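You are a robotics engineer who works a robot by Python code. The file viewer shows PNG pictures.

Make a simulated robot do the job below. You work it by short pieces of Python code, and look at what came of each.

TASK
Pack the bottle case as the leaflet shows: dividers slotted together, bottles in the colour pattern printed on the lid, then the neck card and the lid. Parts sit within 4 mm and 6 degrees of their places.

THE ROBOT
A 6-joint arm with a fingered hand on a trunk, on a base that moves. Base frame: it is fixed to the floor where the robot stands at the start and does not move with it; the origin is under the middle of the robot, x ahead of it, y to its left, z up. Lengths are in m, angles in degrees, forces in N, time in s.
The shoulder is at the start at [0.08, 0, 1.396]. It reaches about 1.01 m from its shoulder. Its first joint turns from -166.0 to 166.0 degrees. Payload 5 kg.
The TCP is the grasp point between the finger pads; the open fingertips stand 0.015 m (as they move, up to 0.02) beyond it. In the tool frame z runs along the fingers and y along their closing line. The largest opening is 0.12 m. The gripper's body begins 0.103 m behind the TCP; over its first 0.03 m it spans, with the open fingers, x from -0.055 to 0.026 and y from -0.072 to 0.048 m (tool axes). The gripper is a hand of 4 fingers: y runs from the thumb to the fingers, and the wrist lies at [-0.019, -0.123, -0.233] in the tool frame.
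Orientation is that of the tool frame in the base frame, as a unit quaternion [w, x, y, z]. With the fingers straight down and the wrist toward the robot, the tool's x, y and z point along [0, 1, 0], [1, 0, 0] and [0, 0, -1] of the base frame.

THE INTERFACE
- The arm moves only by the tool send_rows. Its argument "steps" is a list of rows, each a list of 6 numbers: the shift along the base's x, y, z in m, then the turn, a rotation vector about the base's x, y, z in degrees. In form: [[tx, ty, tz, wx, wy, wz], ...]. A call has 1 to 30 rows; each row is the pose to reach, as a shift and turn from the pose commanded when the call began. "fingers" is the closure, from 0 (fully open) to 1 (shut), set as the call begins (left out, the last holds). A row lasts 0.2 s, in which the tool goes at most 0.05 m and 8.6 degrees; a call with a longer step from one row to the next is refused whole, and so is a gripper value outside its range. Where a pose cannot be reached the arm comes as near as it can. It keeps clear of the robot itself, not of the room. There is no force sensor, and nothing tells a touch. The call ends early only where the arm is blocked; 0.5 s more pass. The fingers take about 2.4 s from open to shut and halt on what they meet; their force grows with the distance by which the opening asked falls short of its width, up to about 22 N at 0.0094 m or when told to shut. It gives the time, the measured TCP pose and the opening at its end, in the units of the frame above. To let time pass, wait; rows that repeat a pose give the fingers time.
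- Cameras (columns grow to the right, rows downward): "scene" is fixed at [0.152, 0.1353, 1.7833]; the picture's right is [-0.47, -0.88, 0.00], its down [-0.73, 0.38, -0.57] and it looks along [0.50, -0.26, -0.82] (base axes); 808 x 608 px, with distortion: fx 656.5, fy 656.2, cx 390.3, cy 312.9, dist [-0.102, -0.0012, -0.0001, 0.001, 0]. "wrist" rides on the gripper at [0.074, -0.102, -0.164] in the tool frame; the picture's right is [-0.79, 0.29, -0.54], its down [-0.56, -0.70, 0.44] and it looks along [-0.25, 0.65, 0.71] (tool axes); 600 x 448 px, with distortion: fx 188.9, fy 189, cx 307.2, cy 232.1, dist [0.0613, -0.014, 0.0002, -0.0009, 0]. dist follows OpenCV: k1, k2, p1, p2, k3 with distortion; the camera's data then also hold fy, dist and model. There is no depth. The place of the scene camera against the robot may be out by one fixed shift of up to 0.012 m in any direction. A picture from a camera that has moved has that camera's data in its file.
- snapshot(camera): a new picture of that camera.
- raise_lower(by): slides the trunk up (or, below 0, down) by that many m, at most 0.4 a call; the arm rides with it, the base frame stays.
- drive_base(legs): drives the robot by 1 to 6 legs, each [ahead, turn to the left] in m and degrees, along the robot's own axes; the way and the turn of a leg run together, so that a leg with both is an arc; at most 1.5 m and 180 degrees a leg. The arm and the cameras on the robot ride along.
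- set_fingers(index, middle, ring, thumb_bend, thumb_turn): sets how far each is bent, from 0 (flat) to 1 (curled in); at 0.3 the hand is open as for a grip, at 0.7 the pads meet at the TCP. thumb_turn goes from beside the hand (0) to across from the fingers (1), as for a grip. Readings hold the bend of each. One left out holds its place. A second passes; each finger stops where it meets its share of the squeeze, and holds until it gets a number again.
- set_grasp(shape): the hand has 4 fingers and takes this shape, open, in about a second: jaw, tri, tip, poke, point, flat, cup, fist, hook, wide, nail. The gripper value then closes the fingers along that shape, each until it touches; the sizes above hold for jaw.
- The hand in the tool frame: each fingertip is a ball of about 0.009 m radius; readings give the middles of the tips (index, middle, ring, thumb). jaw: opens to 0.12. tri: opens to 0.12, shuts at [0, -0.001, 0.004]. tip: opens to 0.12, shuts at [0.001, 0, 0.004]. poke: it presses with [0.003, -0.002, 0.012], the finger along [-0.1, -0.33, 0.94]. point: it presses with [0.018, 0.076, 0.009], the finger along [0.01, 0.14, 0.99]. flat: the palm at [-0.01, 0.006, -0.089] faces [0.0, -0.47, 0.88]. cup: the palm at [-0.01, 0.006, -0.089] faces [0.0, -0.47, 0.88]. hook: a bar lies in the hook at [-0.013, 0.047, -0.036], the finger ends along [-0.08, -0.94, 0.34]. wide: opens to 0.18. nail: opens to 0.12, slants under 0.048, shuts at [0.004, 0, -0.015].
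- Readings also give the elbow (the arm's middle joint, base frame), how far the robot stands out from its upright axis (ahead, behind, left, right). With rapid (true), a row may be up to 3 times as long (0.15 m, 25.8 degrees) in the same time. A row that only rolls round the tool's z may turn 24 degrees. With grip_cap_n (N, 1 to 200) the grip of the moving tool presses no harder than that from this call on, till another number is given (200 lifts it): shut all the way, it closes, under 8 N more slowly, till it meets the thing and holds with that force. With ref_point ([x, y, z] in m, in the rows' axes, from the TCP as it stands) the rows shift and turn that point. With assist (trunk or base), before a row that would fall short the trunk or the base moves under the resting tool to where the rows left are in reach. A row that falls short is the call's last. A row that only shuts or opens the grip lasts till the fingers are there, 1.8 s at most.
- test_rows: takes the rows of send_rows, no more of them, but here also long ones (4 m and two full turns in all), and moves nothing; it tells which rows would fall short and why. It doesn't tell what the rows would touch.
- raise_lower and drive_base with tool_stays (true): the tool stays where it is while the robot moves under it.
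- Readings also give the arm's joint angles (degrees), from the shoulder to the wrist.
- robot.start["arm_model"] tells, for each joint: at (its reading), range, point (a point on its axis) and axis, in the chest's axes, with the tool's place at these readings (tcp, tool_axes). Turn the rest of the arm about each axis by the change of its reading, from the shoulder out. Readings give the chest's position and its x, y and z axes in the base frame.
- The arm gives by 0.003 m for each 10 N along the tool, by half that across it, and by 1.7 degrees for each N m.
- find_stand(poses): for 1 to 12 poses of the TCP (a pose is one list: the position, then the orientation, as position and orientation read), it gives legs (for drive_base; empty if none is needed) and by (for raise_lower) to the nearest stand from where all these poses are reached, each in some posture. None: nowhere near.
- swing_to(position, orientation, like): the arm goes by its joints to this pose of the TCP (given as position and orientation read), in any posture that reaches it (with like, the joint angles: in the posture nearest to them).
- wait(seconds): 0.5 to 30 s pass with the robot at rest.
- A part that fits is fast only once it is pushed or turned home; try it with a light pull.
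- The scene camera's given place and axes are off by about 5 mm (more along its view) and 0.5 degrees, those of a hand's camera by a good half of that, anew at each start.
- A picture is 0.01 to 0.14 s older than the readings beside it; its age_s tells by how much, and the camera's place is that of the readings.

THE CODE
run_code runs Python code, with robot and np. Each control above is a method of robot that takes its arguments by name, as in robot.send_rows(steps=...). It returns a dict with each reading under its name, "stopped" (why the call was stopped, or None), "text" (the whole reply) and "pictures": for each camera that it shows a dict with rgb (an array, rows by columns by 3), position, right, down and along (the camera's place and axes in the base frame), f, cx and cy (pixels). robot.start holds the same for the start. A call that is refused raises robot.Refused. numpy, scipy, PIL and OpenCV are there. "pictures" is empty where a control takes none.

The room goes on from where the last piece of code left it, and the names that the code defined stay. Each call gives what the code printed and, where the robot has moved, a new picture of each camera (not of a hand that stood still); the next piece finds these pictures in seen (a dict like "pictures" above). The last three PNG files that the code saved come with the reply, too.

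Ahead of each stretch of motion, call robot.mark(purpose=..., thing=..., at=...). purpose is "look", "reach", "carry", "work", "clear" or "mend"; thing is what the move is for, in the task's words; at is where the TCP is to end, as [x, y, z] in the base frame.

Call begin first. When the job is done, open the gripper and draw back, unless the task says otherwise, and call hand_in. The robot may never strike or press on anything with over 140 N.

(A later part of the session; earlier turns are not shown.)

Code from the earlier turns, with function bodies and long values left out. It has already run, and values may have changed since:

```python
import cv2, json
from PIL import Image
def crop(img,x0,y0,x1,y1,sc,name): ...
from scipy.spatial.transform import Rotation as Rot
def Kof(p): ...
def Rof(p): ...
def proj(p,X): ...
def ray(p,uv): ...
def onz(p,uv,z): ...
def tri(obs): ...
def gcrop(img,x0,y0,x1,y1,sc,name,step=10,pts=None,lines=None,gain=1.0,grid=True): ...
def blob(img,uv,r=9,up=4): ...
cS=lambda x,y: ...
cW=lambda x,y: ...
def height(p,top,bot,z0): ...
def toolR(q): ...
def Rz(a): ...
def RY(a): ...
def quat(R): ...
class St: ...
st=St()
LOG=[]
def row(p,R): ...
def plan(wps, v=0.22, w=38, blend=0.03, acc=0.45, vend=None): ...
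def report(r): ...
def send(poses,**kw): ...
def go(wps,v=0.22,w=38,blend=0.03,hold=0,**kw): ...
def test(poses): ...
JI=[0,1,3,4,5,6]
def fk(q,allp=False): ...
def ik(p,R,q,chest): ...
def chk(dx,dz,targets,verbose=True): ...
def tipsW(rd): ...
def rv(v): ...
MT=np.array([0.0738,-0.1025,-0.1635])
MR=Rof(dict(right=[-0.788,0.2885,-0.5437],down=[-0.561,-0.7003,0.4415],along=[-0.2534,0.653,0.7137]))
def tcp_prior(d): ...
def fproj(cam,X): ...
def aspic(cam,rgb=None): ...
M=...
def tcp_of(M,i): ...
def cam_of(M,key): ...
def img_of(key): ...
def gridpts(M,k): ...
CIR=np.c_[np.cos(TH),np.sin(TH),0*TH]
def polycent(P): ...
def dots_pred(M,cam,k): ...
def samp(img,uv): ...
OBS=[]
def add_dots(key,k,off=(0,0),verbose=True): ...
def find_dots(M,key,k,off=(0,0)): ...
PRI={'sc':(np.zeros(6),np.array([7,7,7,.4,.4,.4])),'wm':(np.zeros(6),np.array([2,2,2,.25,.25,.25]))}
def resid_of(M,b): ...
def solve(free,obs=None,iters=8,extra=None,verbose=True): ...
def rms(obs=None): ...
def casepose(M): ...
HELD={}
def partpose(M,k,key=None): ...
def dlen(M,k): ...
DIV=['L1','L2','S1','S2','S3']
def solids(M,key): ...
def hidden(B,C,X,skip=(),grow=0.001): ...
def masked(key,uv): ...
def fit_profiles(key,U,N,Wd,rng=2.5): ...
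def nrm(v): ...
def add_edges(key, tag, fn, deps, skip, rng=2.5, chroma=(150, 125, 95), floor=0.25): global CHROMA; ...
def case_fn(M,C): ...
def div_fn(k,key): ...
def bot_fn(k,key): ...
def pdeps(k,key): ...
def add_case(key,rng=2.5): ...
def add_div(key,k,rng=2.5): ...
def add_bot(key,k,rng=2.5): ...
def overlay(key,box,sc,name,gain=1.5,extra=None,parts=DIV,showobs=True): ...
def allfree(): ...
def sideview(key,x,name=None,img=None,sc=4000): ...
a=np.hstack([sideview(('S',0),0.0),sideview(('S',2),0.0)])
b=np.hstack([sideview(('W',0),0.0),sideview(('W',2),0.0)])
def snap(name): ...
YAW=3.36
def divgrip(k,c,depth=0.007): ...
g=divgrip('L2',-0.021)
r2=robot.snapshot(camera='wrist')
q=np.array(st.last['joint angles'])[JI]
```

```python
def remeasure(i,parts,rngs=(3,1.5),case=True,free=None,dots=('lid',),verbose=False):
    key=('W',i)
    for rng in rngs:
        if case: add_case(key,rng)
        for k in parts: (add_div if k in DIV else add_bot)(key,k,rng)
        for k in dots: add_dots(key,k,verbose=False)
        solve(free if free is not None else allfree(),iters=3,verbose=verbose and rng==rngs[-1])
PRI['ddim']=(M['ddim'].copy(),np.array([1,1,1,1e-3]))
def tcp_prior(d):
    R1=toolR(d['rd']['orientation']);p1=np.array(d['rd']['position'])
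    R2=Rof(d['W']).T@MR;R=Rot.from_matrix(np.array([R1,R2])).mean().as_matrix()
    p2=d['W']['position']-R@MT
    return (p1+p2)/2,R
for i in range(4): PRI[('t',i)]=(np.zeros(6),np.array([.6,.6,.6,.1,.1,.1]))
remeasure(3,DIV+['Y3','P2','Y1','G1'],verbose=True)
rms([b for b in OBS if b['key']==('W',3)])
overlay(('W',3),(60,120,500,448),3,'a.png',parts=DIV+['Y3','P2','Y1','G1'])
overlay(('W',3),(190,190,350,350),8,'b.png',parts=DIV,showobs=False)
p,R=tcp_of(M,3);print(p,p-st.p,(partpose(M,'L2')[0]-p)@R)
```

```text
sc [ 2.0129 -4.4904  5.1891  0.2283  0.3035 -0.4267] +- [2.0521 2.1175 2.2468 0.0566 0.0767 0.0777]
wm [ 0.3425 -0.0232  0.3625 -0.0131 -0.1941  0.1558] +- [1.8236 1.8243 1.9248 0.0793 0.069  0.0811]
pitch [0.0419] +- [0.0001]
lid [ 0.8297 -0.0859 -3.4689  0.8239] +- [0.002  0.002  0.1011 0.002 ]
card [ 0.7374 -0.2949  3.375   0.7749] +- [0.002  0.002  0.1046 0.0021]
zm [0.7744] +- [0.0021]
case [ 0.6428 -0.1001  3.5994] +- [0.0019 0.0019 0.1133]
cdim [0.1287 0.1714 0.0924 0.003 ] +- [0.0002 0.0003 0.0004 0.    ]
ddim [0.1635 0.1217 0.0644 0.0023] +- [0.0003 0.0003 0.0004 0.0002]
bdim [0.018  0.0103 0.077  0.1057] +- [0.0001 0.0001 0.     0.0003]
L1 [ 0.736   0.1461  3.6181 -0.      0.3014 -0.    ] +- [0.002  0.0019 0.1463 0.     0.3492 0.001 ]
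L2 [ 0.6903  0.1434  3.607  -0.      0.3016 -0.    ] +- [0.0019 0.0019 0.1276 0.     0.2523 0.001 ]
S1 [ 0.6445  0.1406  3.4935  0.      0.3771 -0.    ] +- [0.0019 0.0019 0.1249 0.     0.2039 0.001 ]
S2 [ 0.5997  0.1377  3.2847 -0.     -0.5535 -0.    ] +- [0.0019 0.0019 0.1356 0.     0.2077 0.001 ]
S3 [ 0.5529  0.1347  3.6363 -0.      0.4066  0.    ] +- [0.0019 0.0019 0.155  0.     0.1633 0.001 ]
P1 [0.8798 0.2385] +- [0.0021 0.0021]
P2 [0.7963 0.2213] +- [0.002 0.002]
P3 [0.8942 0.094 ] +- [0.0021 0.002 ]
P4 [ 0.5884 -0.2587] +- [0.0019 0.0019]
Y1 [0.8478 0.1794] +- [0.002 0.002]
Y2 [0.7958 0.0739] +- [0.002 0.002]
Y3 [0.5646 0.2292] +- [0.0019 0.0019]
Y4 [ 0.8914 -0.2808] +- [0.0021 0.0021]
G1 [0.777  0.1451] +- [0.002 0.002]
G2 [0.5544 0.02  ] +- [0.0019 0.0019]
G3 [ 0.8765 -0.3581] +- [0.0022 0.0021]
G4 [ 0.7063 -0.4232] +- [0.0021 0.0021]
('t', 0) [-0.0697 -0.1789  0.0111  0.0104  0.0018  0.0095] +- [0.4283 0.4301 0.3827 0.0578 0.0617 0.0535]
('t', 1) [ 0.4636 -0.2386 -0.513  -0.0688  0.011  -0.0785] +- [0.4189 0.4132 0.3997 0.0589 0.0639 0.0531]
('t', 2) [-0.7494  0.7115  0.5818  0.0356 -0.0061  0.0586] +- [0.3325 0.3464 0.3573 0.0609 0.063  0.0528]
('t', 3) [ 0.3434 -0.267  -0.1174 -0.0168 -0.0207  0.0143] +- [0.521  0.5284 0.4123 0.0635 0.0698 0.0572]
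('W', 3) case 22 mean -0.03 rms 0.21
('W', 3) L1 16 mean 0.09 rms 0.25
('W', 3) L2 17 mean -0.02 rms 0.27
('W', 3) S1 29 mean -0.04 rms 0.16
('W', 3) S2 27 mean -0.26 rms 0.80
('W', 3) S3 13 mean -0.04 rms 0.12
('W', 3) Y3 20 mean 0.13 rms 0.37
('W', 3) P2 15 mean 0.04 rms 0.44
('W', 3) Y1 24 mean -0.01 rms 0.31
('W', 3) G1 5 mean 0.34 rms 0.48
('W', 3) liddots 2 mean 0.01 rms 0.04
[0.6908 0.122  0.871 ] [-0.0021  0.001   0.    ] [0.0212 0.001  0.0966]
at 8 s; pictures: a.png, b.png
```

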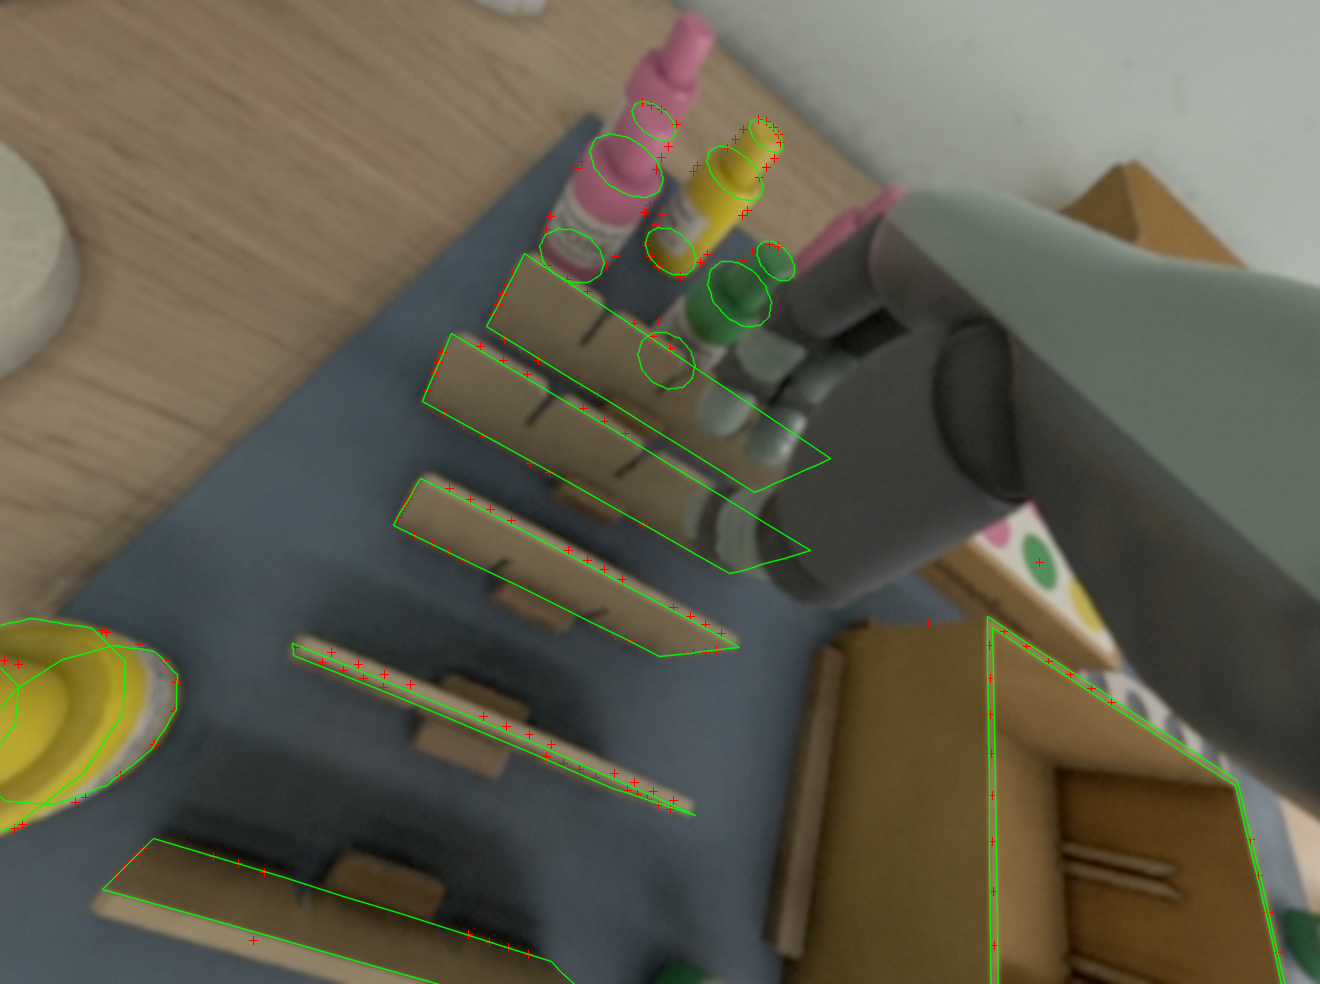

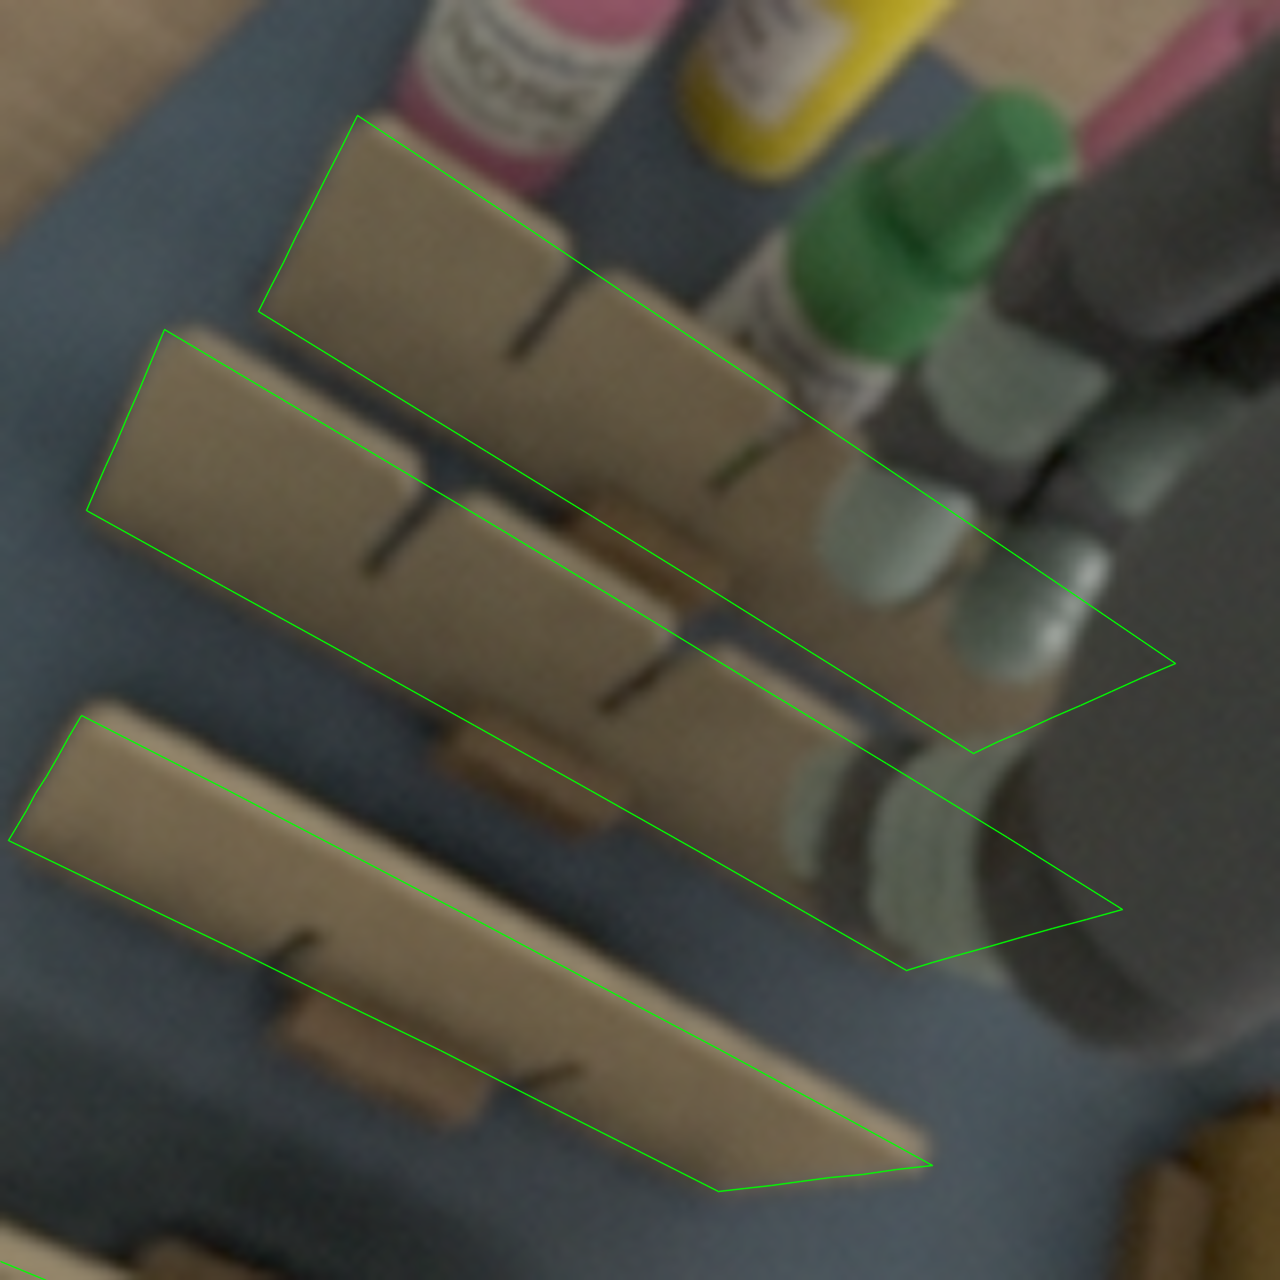

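```python
def div_fn(k,key):
    p,R=partpose(M,k,key);cam=cam_of(M,key);c=(cam[0]-p)@R;sx=np.sign(c[0]);ends=[(sy,sy*c[1]>dlen(M,k)/2) for sy in (1,-1)]
    a,b,e=fproj(cam,np.array([[0,0,0],[0,0,M['ddim'][2]],[0,0.01,0]])@R.T+p);t=nrm(e-a);edgeon=abs((b-a)@[-t[1],t[0]])<7
    def fn(M,C):
        p,R=partpose(M,k,key);L=dlen(M,k);H,t=M['ddim'][2:4];P=M['pitch'][0];A=[];B=[];T=[]
        ys=[(a+b)*P for a in (-1.5,-.5,.5,1.5) for b in (-.27,-.09,.09,.27)] if k[0]=='L' else [(a+b)*P for a in (-1,0,1) for b in (-.28,-.14,0,.14,.28)]
        for y in ys:
            if edgeon: A.append([-sx*t/2,y,H]);B.append(A[-1]);T.append([0,1,0]);continue
            A.append([t/2,y,H]);B.append([-t/2,y,H]);T.append([0,1,0])
            A.append([sx*t/2,y,0]);B.append(A[-1]);T.append([0,1,0])
        for sy,vis in ([] if edgeon else ends):
            for f in np.linspace(.2,.75,6):
                A.append([-sx*t/2 if vis else sx*t/2,sy*L/2,f*H]);B.append([sx*t/2,sy*L/2,f*H]);T.append([0,0,1])
        return np.array(A)@R.T+p,np.array(B)@R.T+p,np.array(T,float)@R.T
    return fn
M['ddim'][3]=0.003;PRI['ddim']=(M['ddim'].copy(),np.array([1,1,1,1e-5]))
OBS[:]=[b for b in OBS if not(b['key']==('W',3) and b['tag']=='S2')]
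solve(allfree(),iters=3,verbose=False)
remeasure(3,['L1','L2','S1','S3'],rngs=(1.5,))
for k in ('wm','zm','case','cdim','ddim','L1','L2','S1','S2','S3'): print(k,M[k])
def balls(key):
    p,R=tcp_of(M,key[1]);C=cam_of(M,key)[0];out=[]
    for t in LOG[key[1]]['rd']['fingertips']:
        X=p+R@t;d=nrm(X-C);u=nrm(np.cross(d,[0,0,1]));v=np.cross(d,u);c=np.r_[CIR,CIR[:1]]
        out.append(X+0.009*(np.outer(c[:,0],u)+np.outer(c[:,1],v)))
    return out
overlay(('W',3),(270,225,350,325),12,'a.png',parts=[],extra=balls(('W',3)),showobs=False,gain=1.8)
def rectify(key,O,U,V,ur,vr,sc=8000,gain=1.6,img=None):
    us=np.arange(ur[0],ur[1],1/sc);vs=np.arange(vr[1],vr[0],-1/sc);A,B=np.meshgrid(us,vs)
    Q=fproj(cam_of(M,key),np.array(O)+A[...,None]*np.array(U)+B[...,None]*np.array(V)).astype(np.float32)
    im=cv2.remap(img_of(key) if img is None else img,Q[...,0],Q[...,1],cv2.INTER_CUBIC)
    im=(255*(im/255.)**(1/gain)).astype(np.uint8).copy()
    for u in np.arange(np.ceil(ur[0]*100-1e-6)/100,ur[1],0.01):
        for v in np.arange(np.ceil(vr[0]*100-1e-6)/100,vr[1],0.01): cv2.circle(im,(int(round((u-ur[0])*sc)),int(round((vr[1]-v)*sc))),3 if (abs(u)<1e-6 or abs(v)<1e-6) else 1,(0,255,255),-1)
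    return im
p,R=casepose(M);wy=M['cdim'][1]
ims=[rectify(k,p+R@[0,sg*(wy/2-0.003-0.002),0],R[:,0],R[:,2],(-0.05,0.05),(0,0.08),6000) for k,sg in [(('W',3),-1),(('W',2),-1),(('S',0),-1),(('W',0),1)]]
Image.fromarray(np.vstack([np.hstack(ims[:2]),np.hstack(ims[2:])])).save('b.png')
p,R=partpose(M,'L2');a=rectify(('W',3),p-R[:,0]*0.0015,-R[:,1],R[:,2],(-0.09,0.09),(-0.005,0.075),6000)
p,R=partpose(M,'S1');b=rectify(('W',3),p-R[:,0]*0.0015,-R[:,1],R[:,2],(-0.09,0.09),(-0.005,0.075),6000);c=rectify(('W',0),p-R[:,0]*0.0015,-R[:,1],R[:,2],(-0.09,0.09),(-0.005,0.075),6000)
Image.fromarray(np.vstack([a,b,c])).save('c.png')
```

```text
wm [ 0.2955 -0.0212  0.3368 -0.0356 -0.1849  0.1683]
zm [0.7749]
case [ 0.6428 -0.1     3.6235]
cdim [0.1287 0.1714 0.0919 0.003 ]
ddim [0.1632 0.1214 0.0641 0.003 ]
L1 [ 0.736   0.1461  3.6328 -0.      0.1047 -0.    ]
L2 [ 0.6902  0.1434  3.613  -0.      0.1166 -0.    ]
S1 [ 0.6447  0.1407  3.5366  0.      0.0042 -0.    ]
S2 [ 0.5988  0.1378  3.563   0.      0.0844 -0.    ]
S3 [ 0.553   0.1348  3.5911  0.      0.0561 -0.    ]
at 8 s; pictures: a.png, b.png, c.png
```

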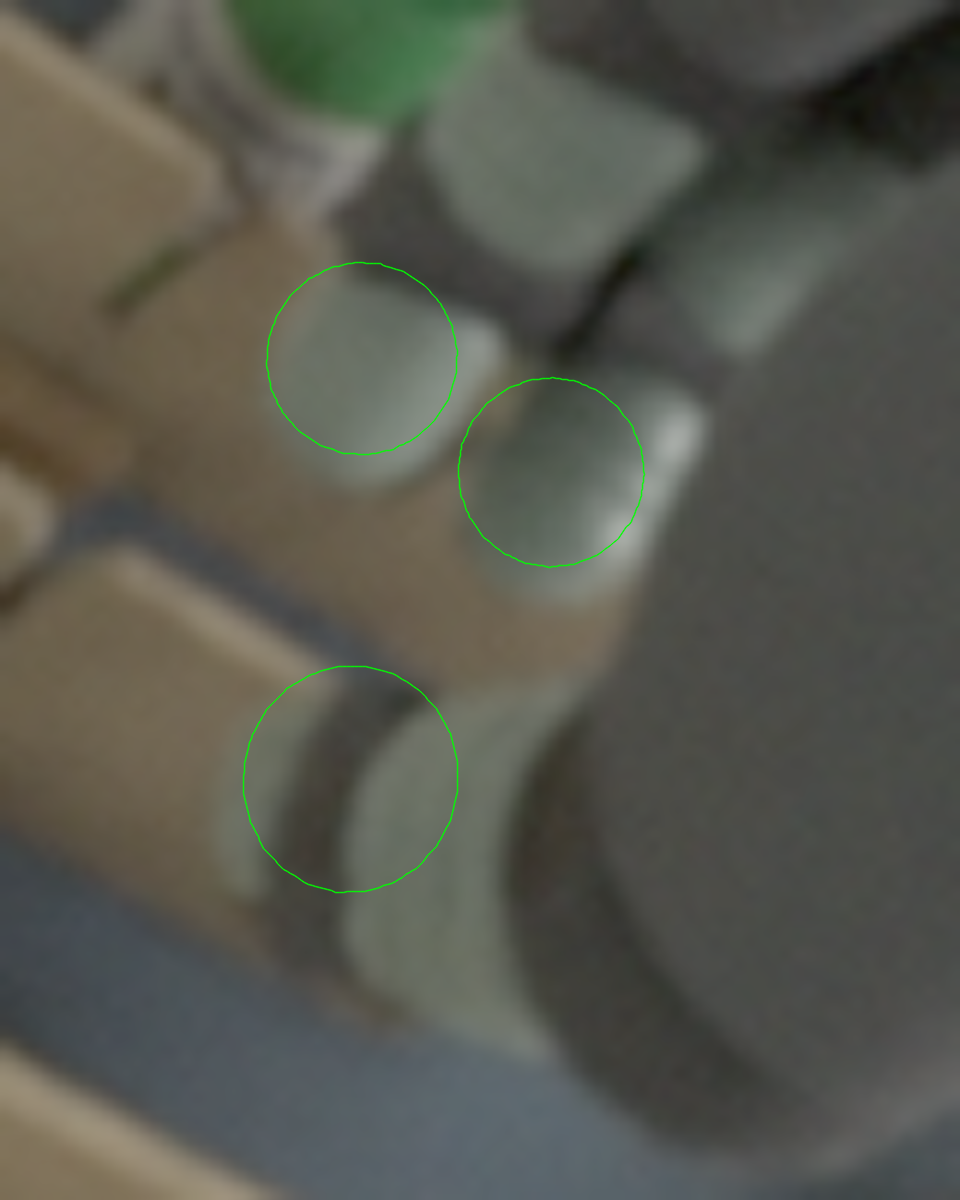

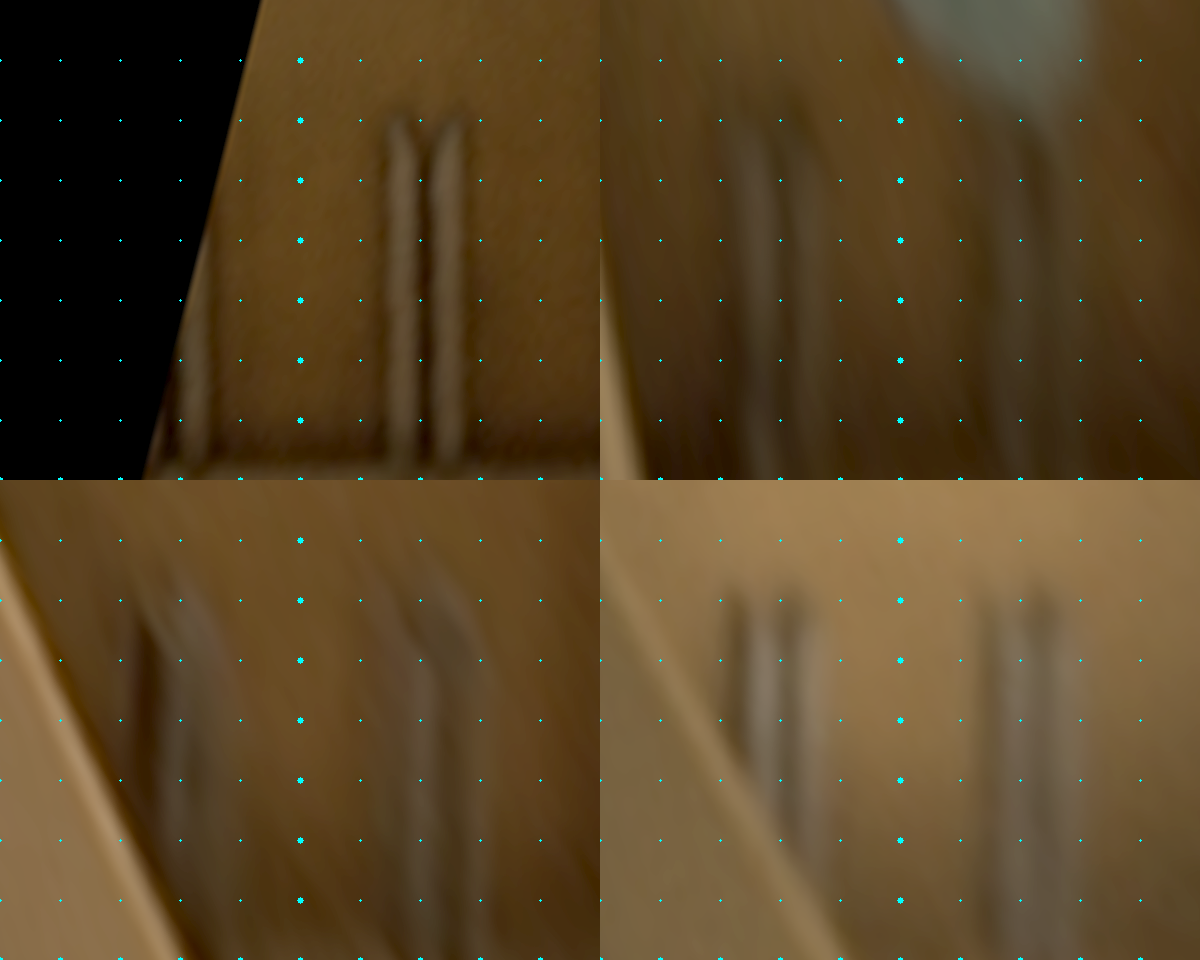

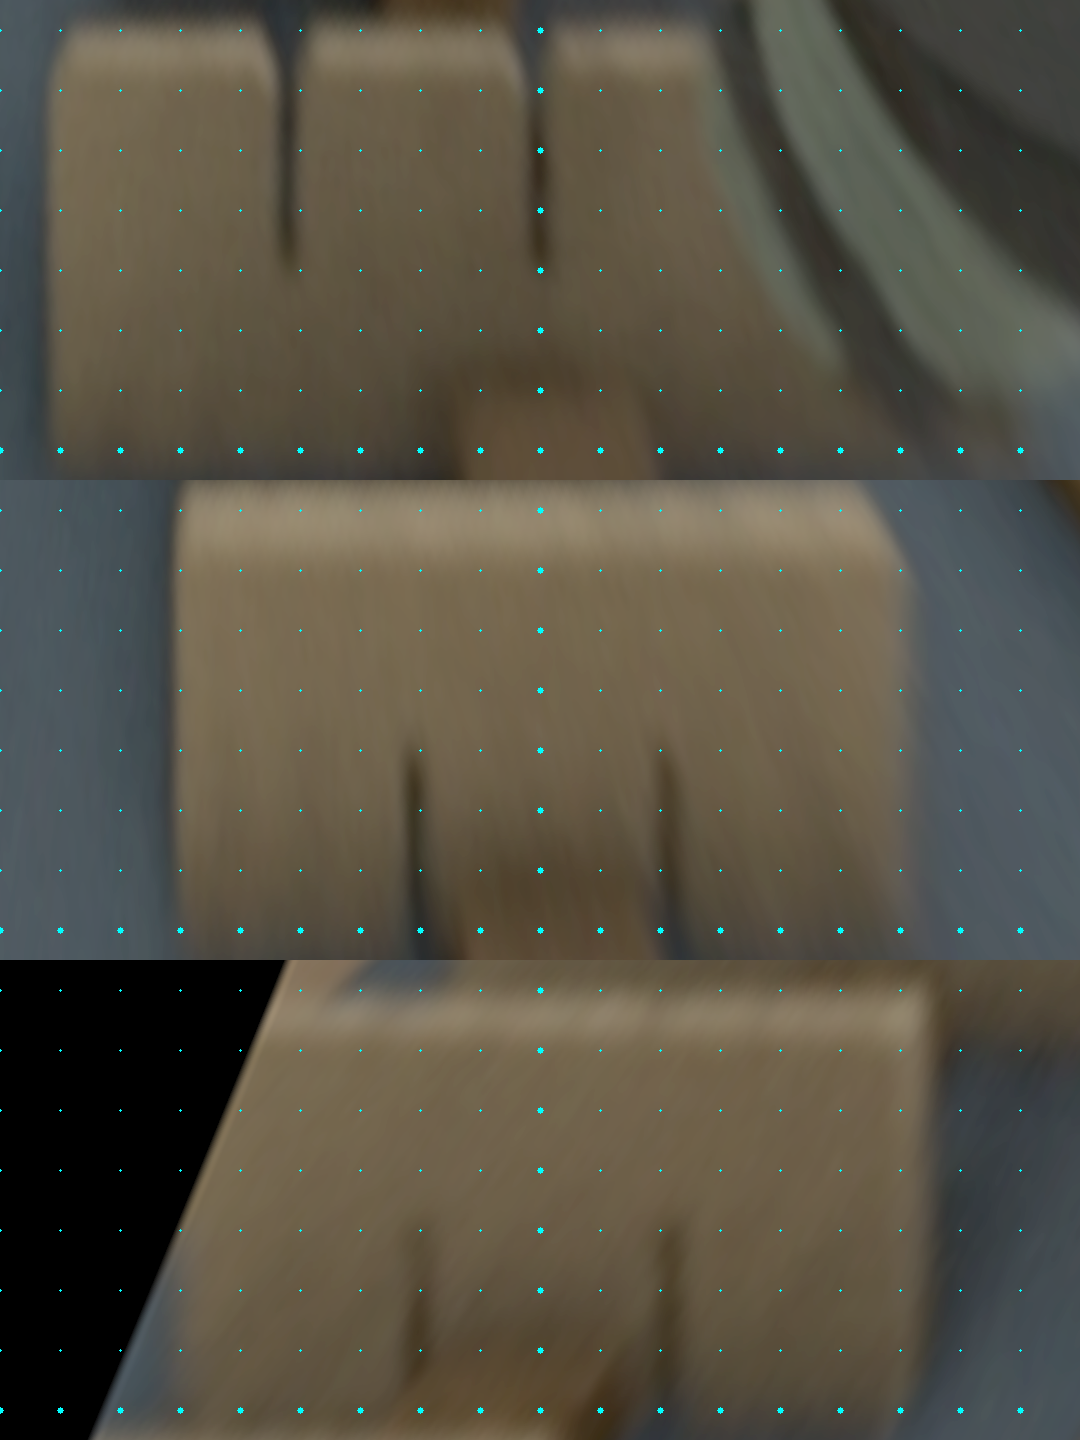

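```python
YAW=3.6
p,R=tcp_of(M,3);off=st.p-p
g=divgrip('L2',-0.021,0.0062)+Rz(YAW)@[0.002,0,0];print(g,off)
go([(g+off,RY(YAW))],v=0.07)
r=send([(st.p,st.R)],fingers=1.0);print(r['text'])
i=snap('gripL2')
```

```text
[0.6937 0.1225 0.8368] [ 0.0021 -0.0009  0.0001]
t 9.1 stop None pos [0.6946 0.1221 0.8376] err mm [-1.1  0.5  0.7] rot err [-0.01  0.16  0.21] open 0.0178 chest [0.0827, -0.001, 1.4464]
t 10.8 stop None pos [0.6949 0.1221 0.8374] err mm [-0.8  0.5  0.5] rot err [0.16 0.17 0.05] open 0.0006 chest [0.0828, -0.001, 1.4464]
t: 10.8
position: [0.6949, 0.1221, 0.8374]
orientation: [-0.002, 0.684, 0.729, 0.0]
opening: 0.0006
shape: tri
bend: [0.7, 0.71, 0.99, 0.69, 1.0]
fingertips: [[0.0122, 0.0075, 0.004], [-0.012, 0.007, 0.0038], [-0.0329, -0.0083, -0.0728], [-0.0002, -0.0096, 0.0035]]
joint angles: [-12.9, 6.0, 0.0, 94.7, -6.0, -64.3, 10.0]
elbow: [0.2428, 0.0179, 1.0439]
joints allow a turn about the tool's z of: [140.0, -140.0]
trunk travel left (down, up): [-0.725, 0.115]
robot x, y, heading: [0.0845, -0.0003, 0.1]
stands out: [0.672, 0.296, 0.338, 0.338]
chest position: [0.0828, -0.001, 1.4464]
chest axes: [[1.0, 0.0, -0.0001], [0.0, 1.0, 0.0], [0.0001, 0.0, 1.0]]
snap 4 gripL2 open 0.0006 tips [[0.0122, 0.0075, 0.004], [-0.012, 0.007, 0.0038], [-0.0329, -0.0083, -0.0728], [-0.0002, -0.0096, 0.0035]] old
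at 11 s; pictures: scene, wrist
```

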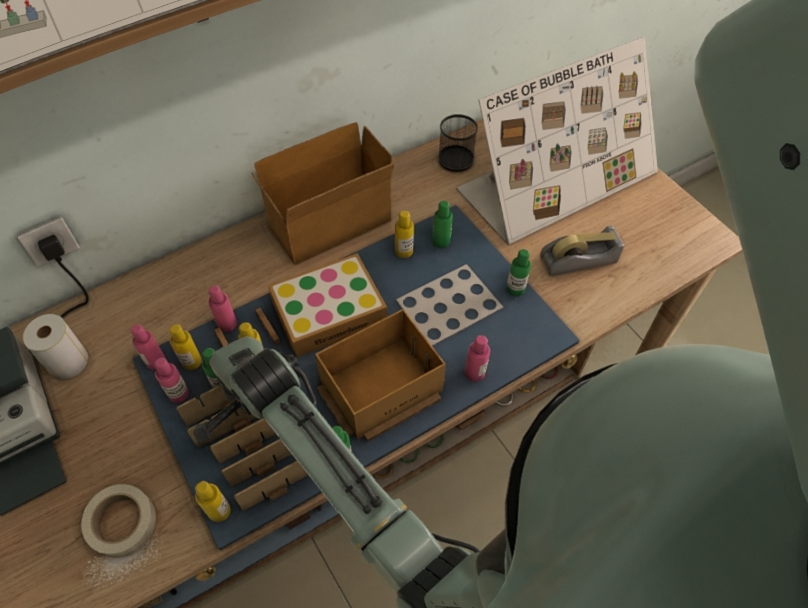

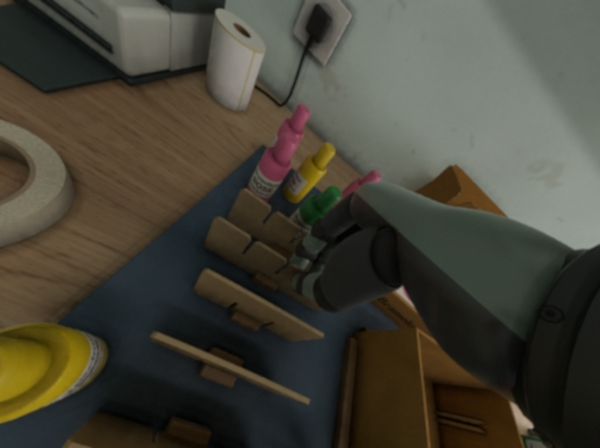

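```python
PRI[('t',4)]=(np.zeros(6),np.array([.6,.6,.6,.1,.1,.1]));M[('t',4)]=np.zeros(6)
remeasure(4,['L1','S1','S3','P2','Y1'],dots=())
add_div(('W',4),'L2',3);rms([b for b in OBS if b['key']==('W',4)])
OBS[:]=[b for b in OBS if not(b['key']==('W',4) and b['tag']=='L2')]
overlay(('W',4),(190,190,350,350),8,'b.png',parts=DIV,showobs=False,extra=balls(('W',4)))
gcrop(LOG[4]['W']['rgb'],260,230,350,330,12,'a.png',gain=2.0,grid=False)
p,R=tcp_of(M,4);print(p,p-st.p,(partpose(M,'L2')[0]-p)@R)
```

```text
('W', 4) case 11 mean -0.00 rms 0.13
('W', 4) L1 14 mean 0.08 rms 0.19
('W', 4) S1 35 mean -0.04 rms 0.17
('W', 4) S3 11 mean -0.01 rms 0.15
('W', 4) P2 13 mean -0.07 rms 0.41
('W', 4) Y1 24 mean -0.02 rms 0.37
('W', 4) L2 20 mean 0.25 rms 0.41
[0.6952 0.1219 0.836 ] [-0.0006  0.0002 -0.0009] [ 0.0218 -0.0028  0.0612]
at 11 s; pictures: b.png, a.png
```

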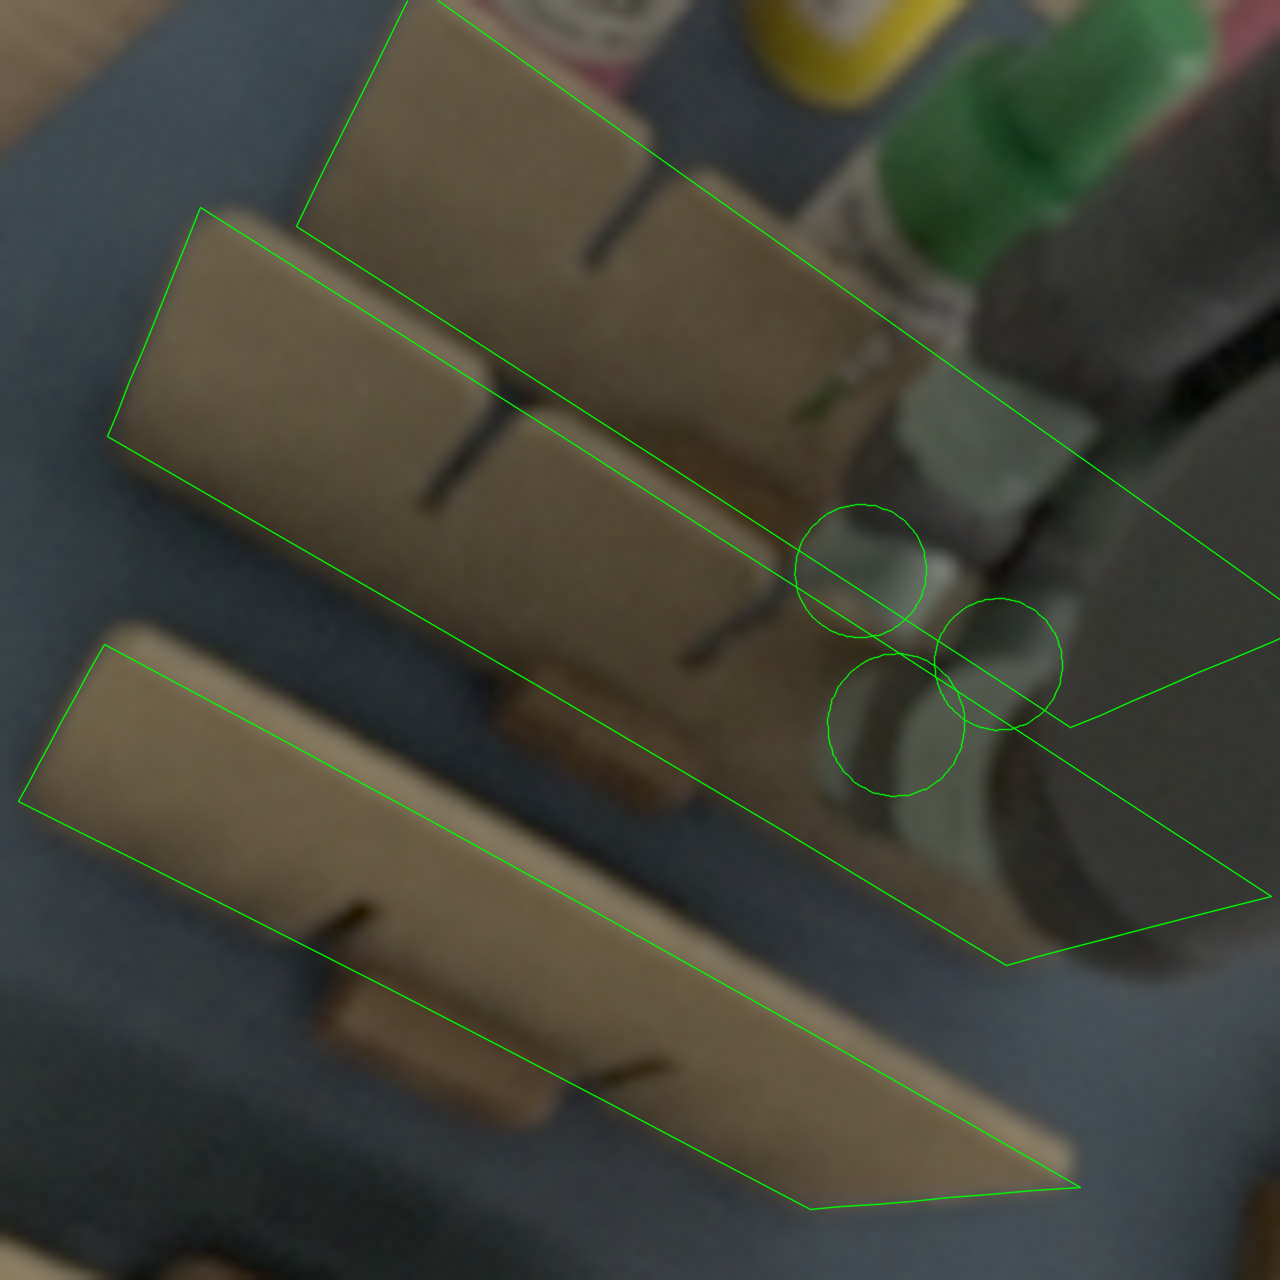

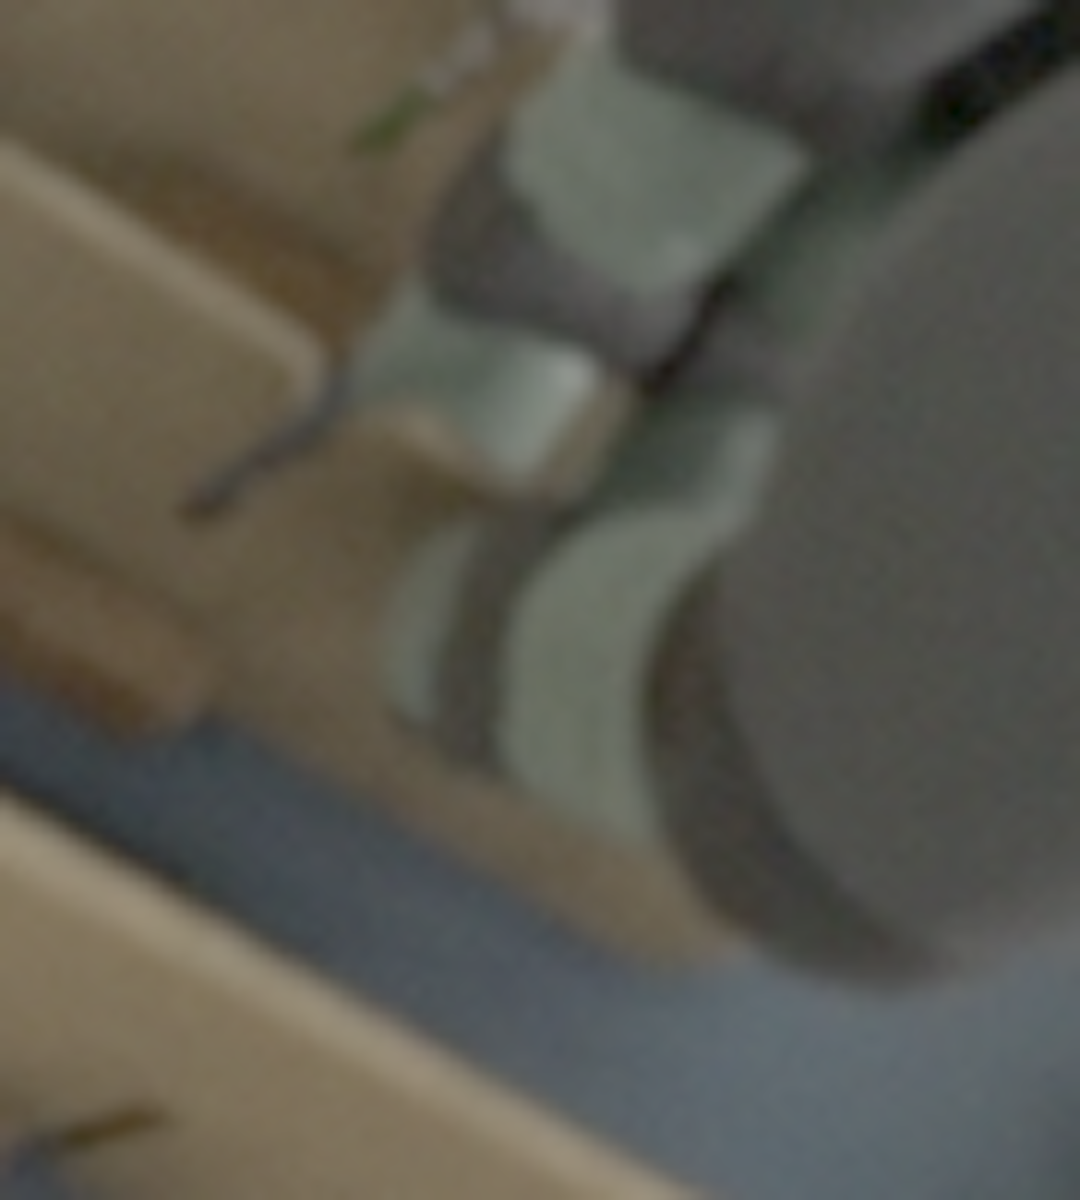

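```python
def hold_part(k,i0):
    # part k is in the hand from the picture after i0 on
    p,R=tcp_of(M,i0);q,Q=partpose(M,k)
    HELD[k]=[len(LOG),10**6,R.T@Q];M['h'+k]=np.r_[(q-p)@R,0,0,0]
    PRI['h'+k]=(M['h'+k].copy(),np.array([.003,.004,.003,4,3,3]))
def tcp_for(k,q,Q):
    h=M['h'+k];R=Q@(rv(h[3:6])@HELD[k][2]).T;return q-R@h[:3],R
def incase(x,y,z,a=0):
    p,R=casepose(M);return p+R@[x,y,z],R@Rz(a)
hold_part('L2',4)
tp,tR=tcp_for('L2',*incase(0.021,0,0.092+0.010));print(tp)
robot.mark(purpose="carry",thing="long divider",at=list(tp-[0,0,0.099]))
a=st.p.copy()
go([(a+[0,0,0.022],st.R,0.06),((a[0],a[1],tp[2]+0.012),RY(YAW)),((tp[0],tp[1],tp[2]+0.012),RY(YAW)),(tp,RY(YAW),0.06)],blend=0.035)
i=snap('L2hover')
```

```text
[ 0.6682 -0.1203  0.938 ]
t 13.9 stop None pos [ 0.6677 -0.1207  0.9372] err mm [-0.5 -0.4 -0.8] rot err [0.16 0.17 0.21] open 0.0008 chest [0.0827, -0.0011, 1.4464]
snap 5 L2hover open 0.0008 tips [[0.0102, 0.0066, 0.0038], [-0.012, 0.007, 0.0038], [-0.0333, -0.0052, -0.0778], [-0.0002, -0.0096, 0.0035]] old
at 14 s; pictures: scene, wrist
```

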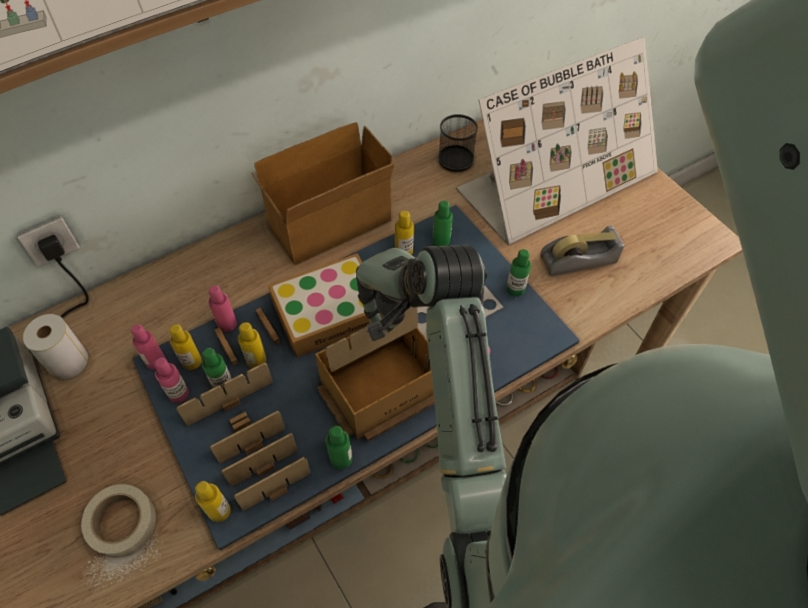

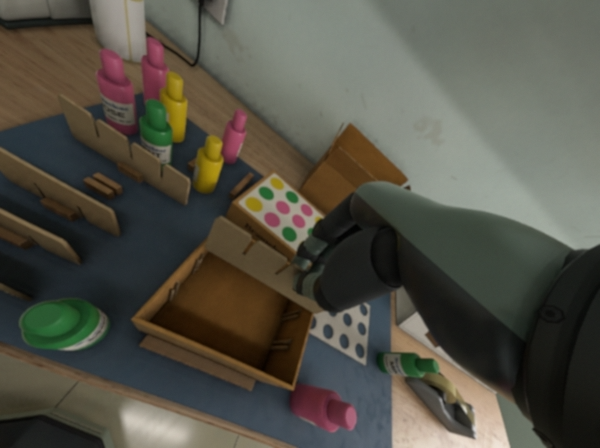

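```python
def newpic(i):
    PRI[('t',i)]=(np.zeros(6),np.array([.6,.6,.6,.1,.1,.1]));M[('t',i)]=np.zeros(6)
newpic(5)
# the divider's rest pose must only be tied to the pictures before it was taken
remeasure(5,['L1','S1','S2','G2','P4','Y2','G1','P3','G4'],dots=('lid','card'))
print(M[('t',5)],M['wm'])
overlay(('W',5),(120,190,350,400),6,'a.png',parts=['L2'],showobs=False)
overlay(('S',5),(305,275,455,445),8,'b.png',parts=['L2'],showobs=False)
```

```text
[0.2311 0.5761 0.1443 0.0432 0.0595 0.0011] [ 0.2965  0.0061  0.3769  0.0007 -0.1906  0.0914]
at 14 s; pictures: a.png, b.png
```

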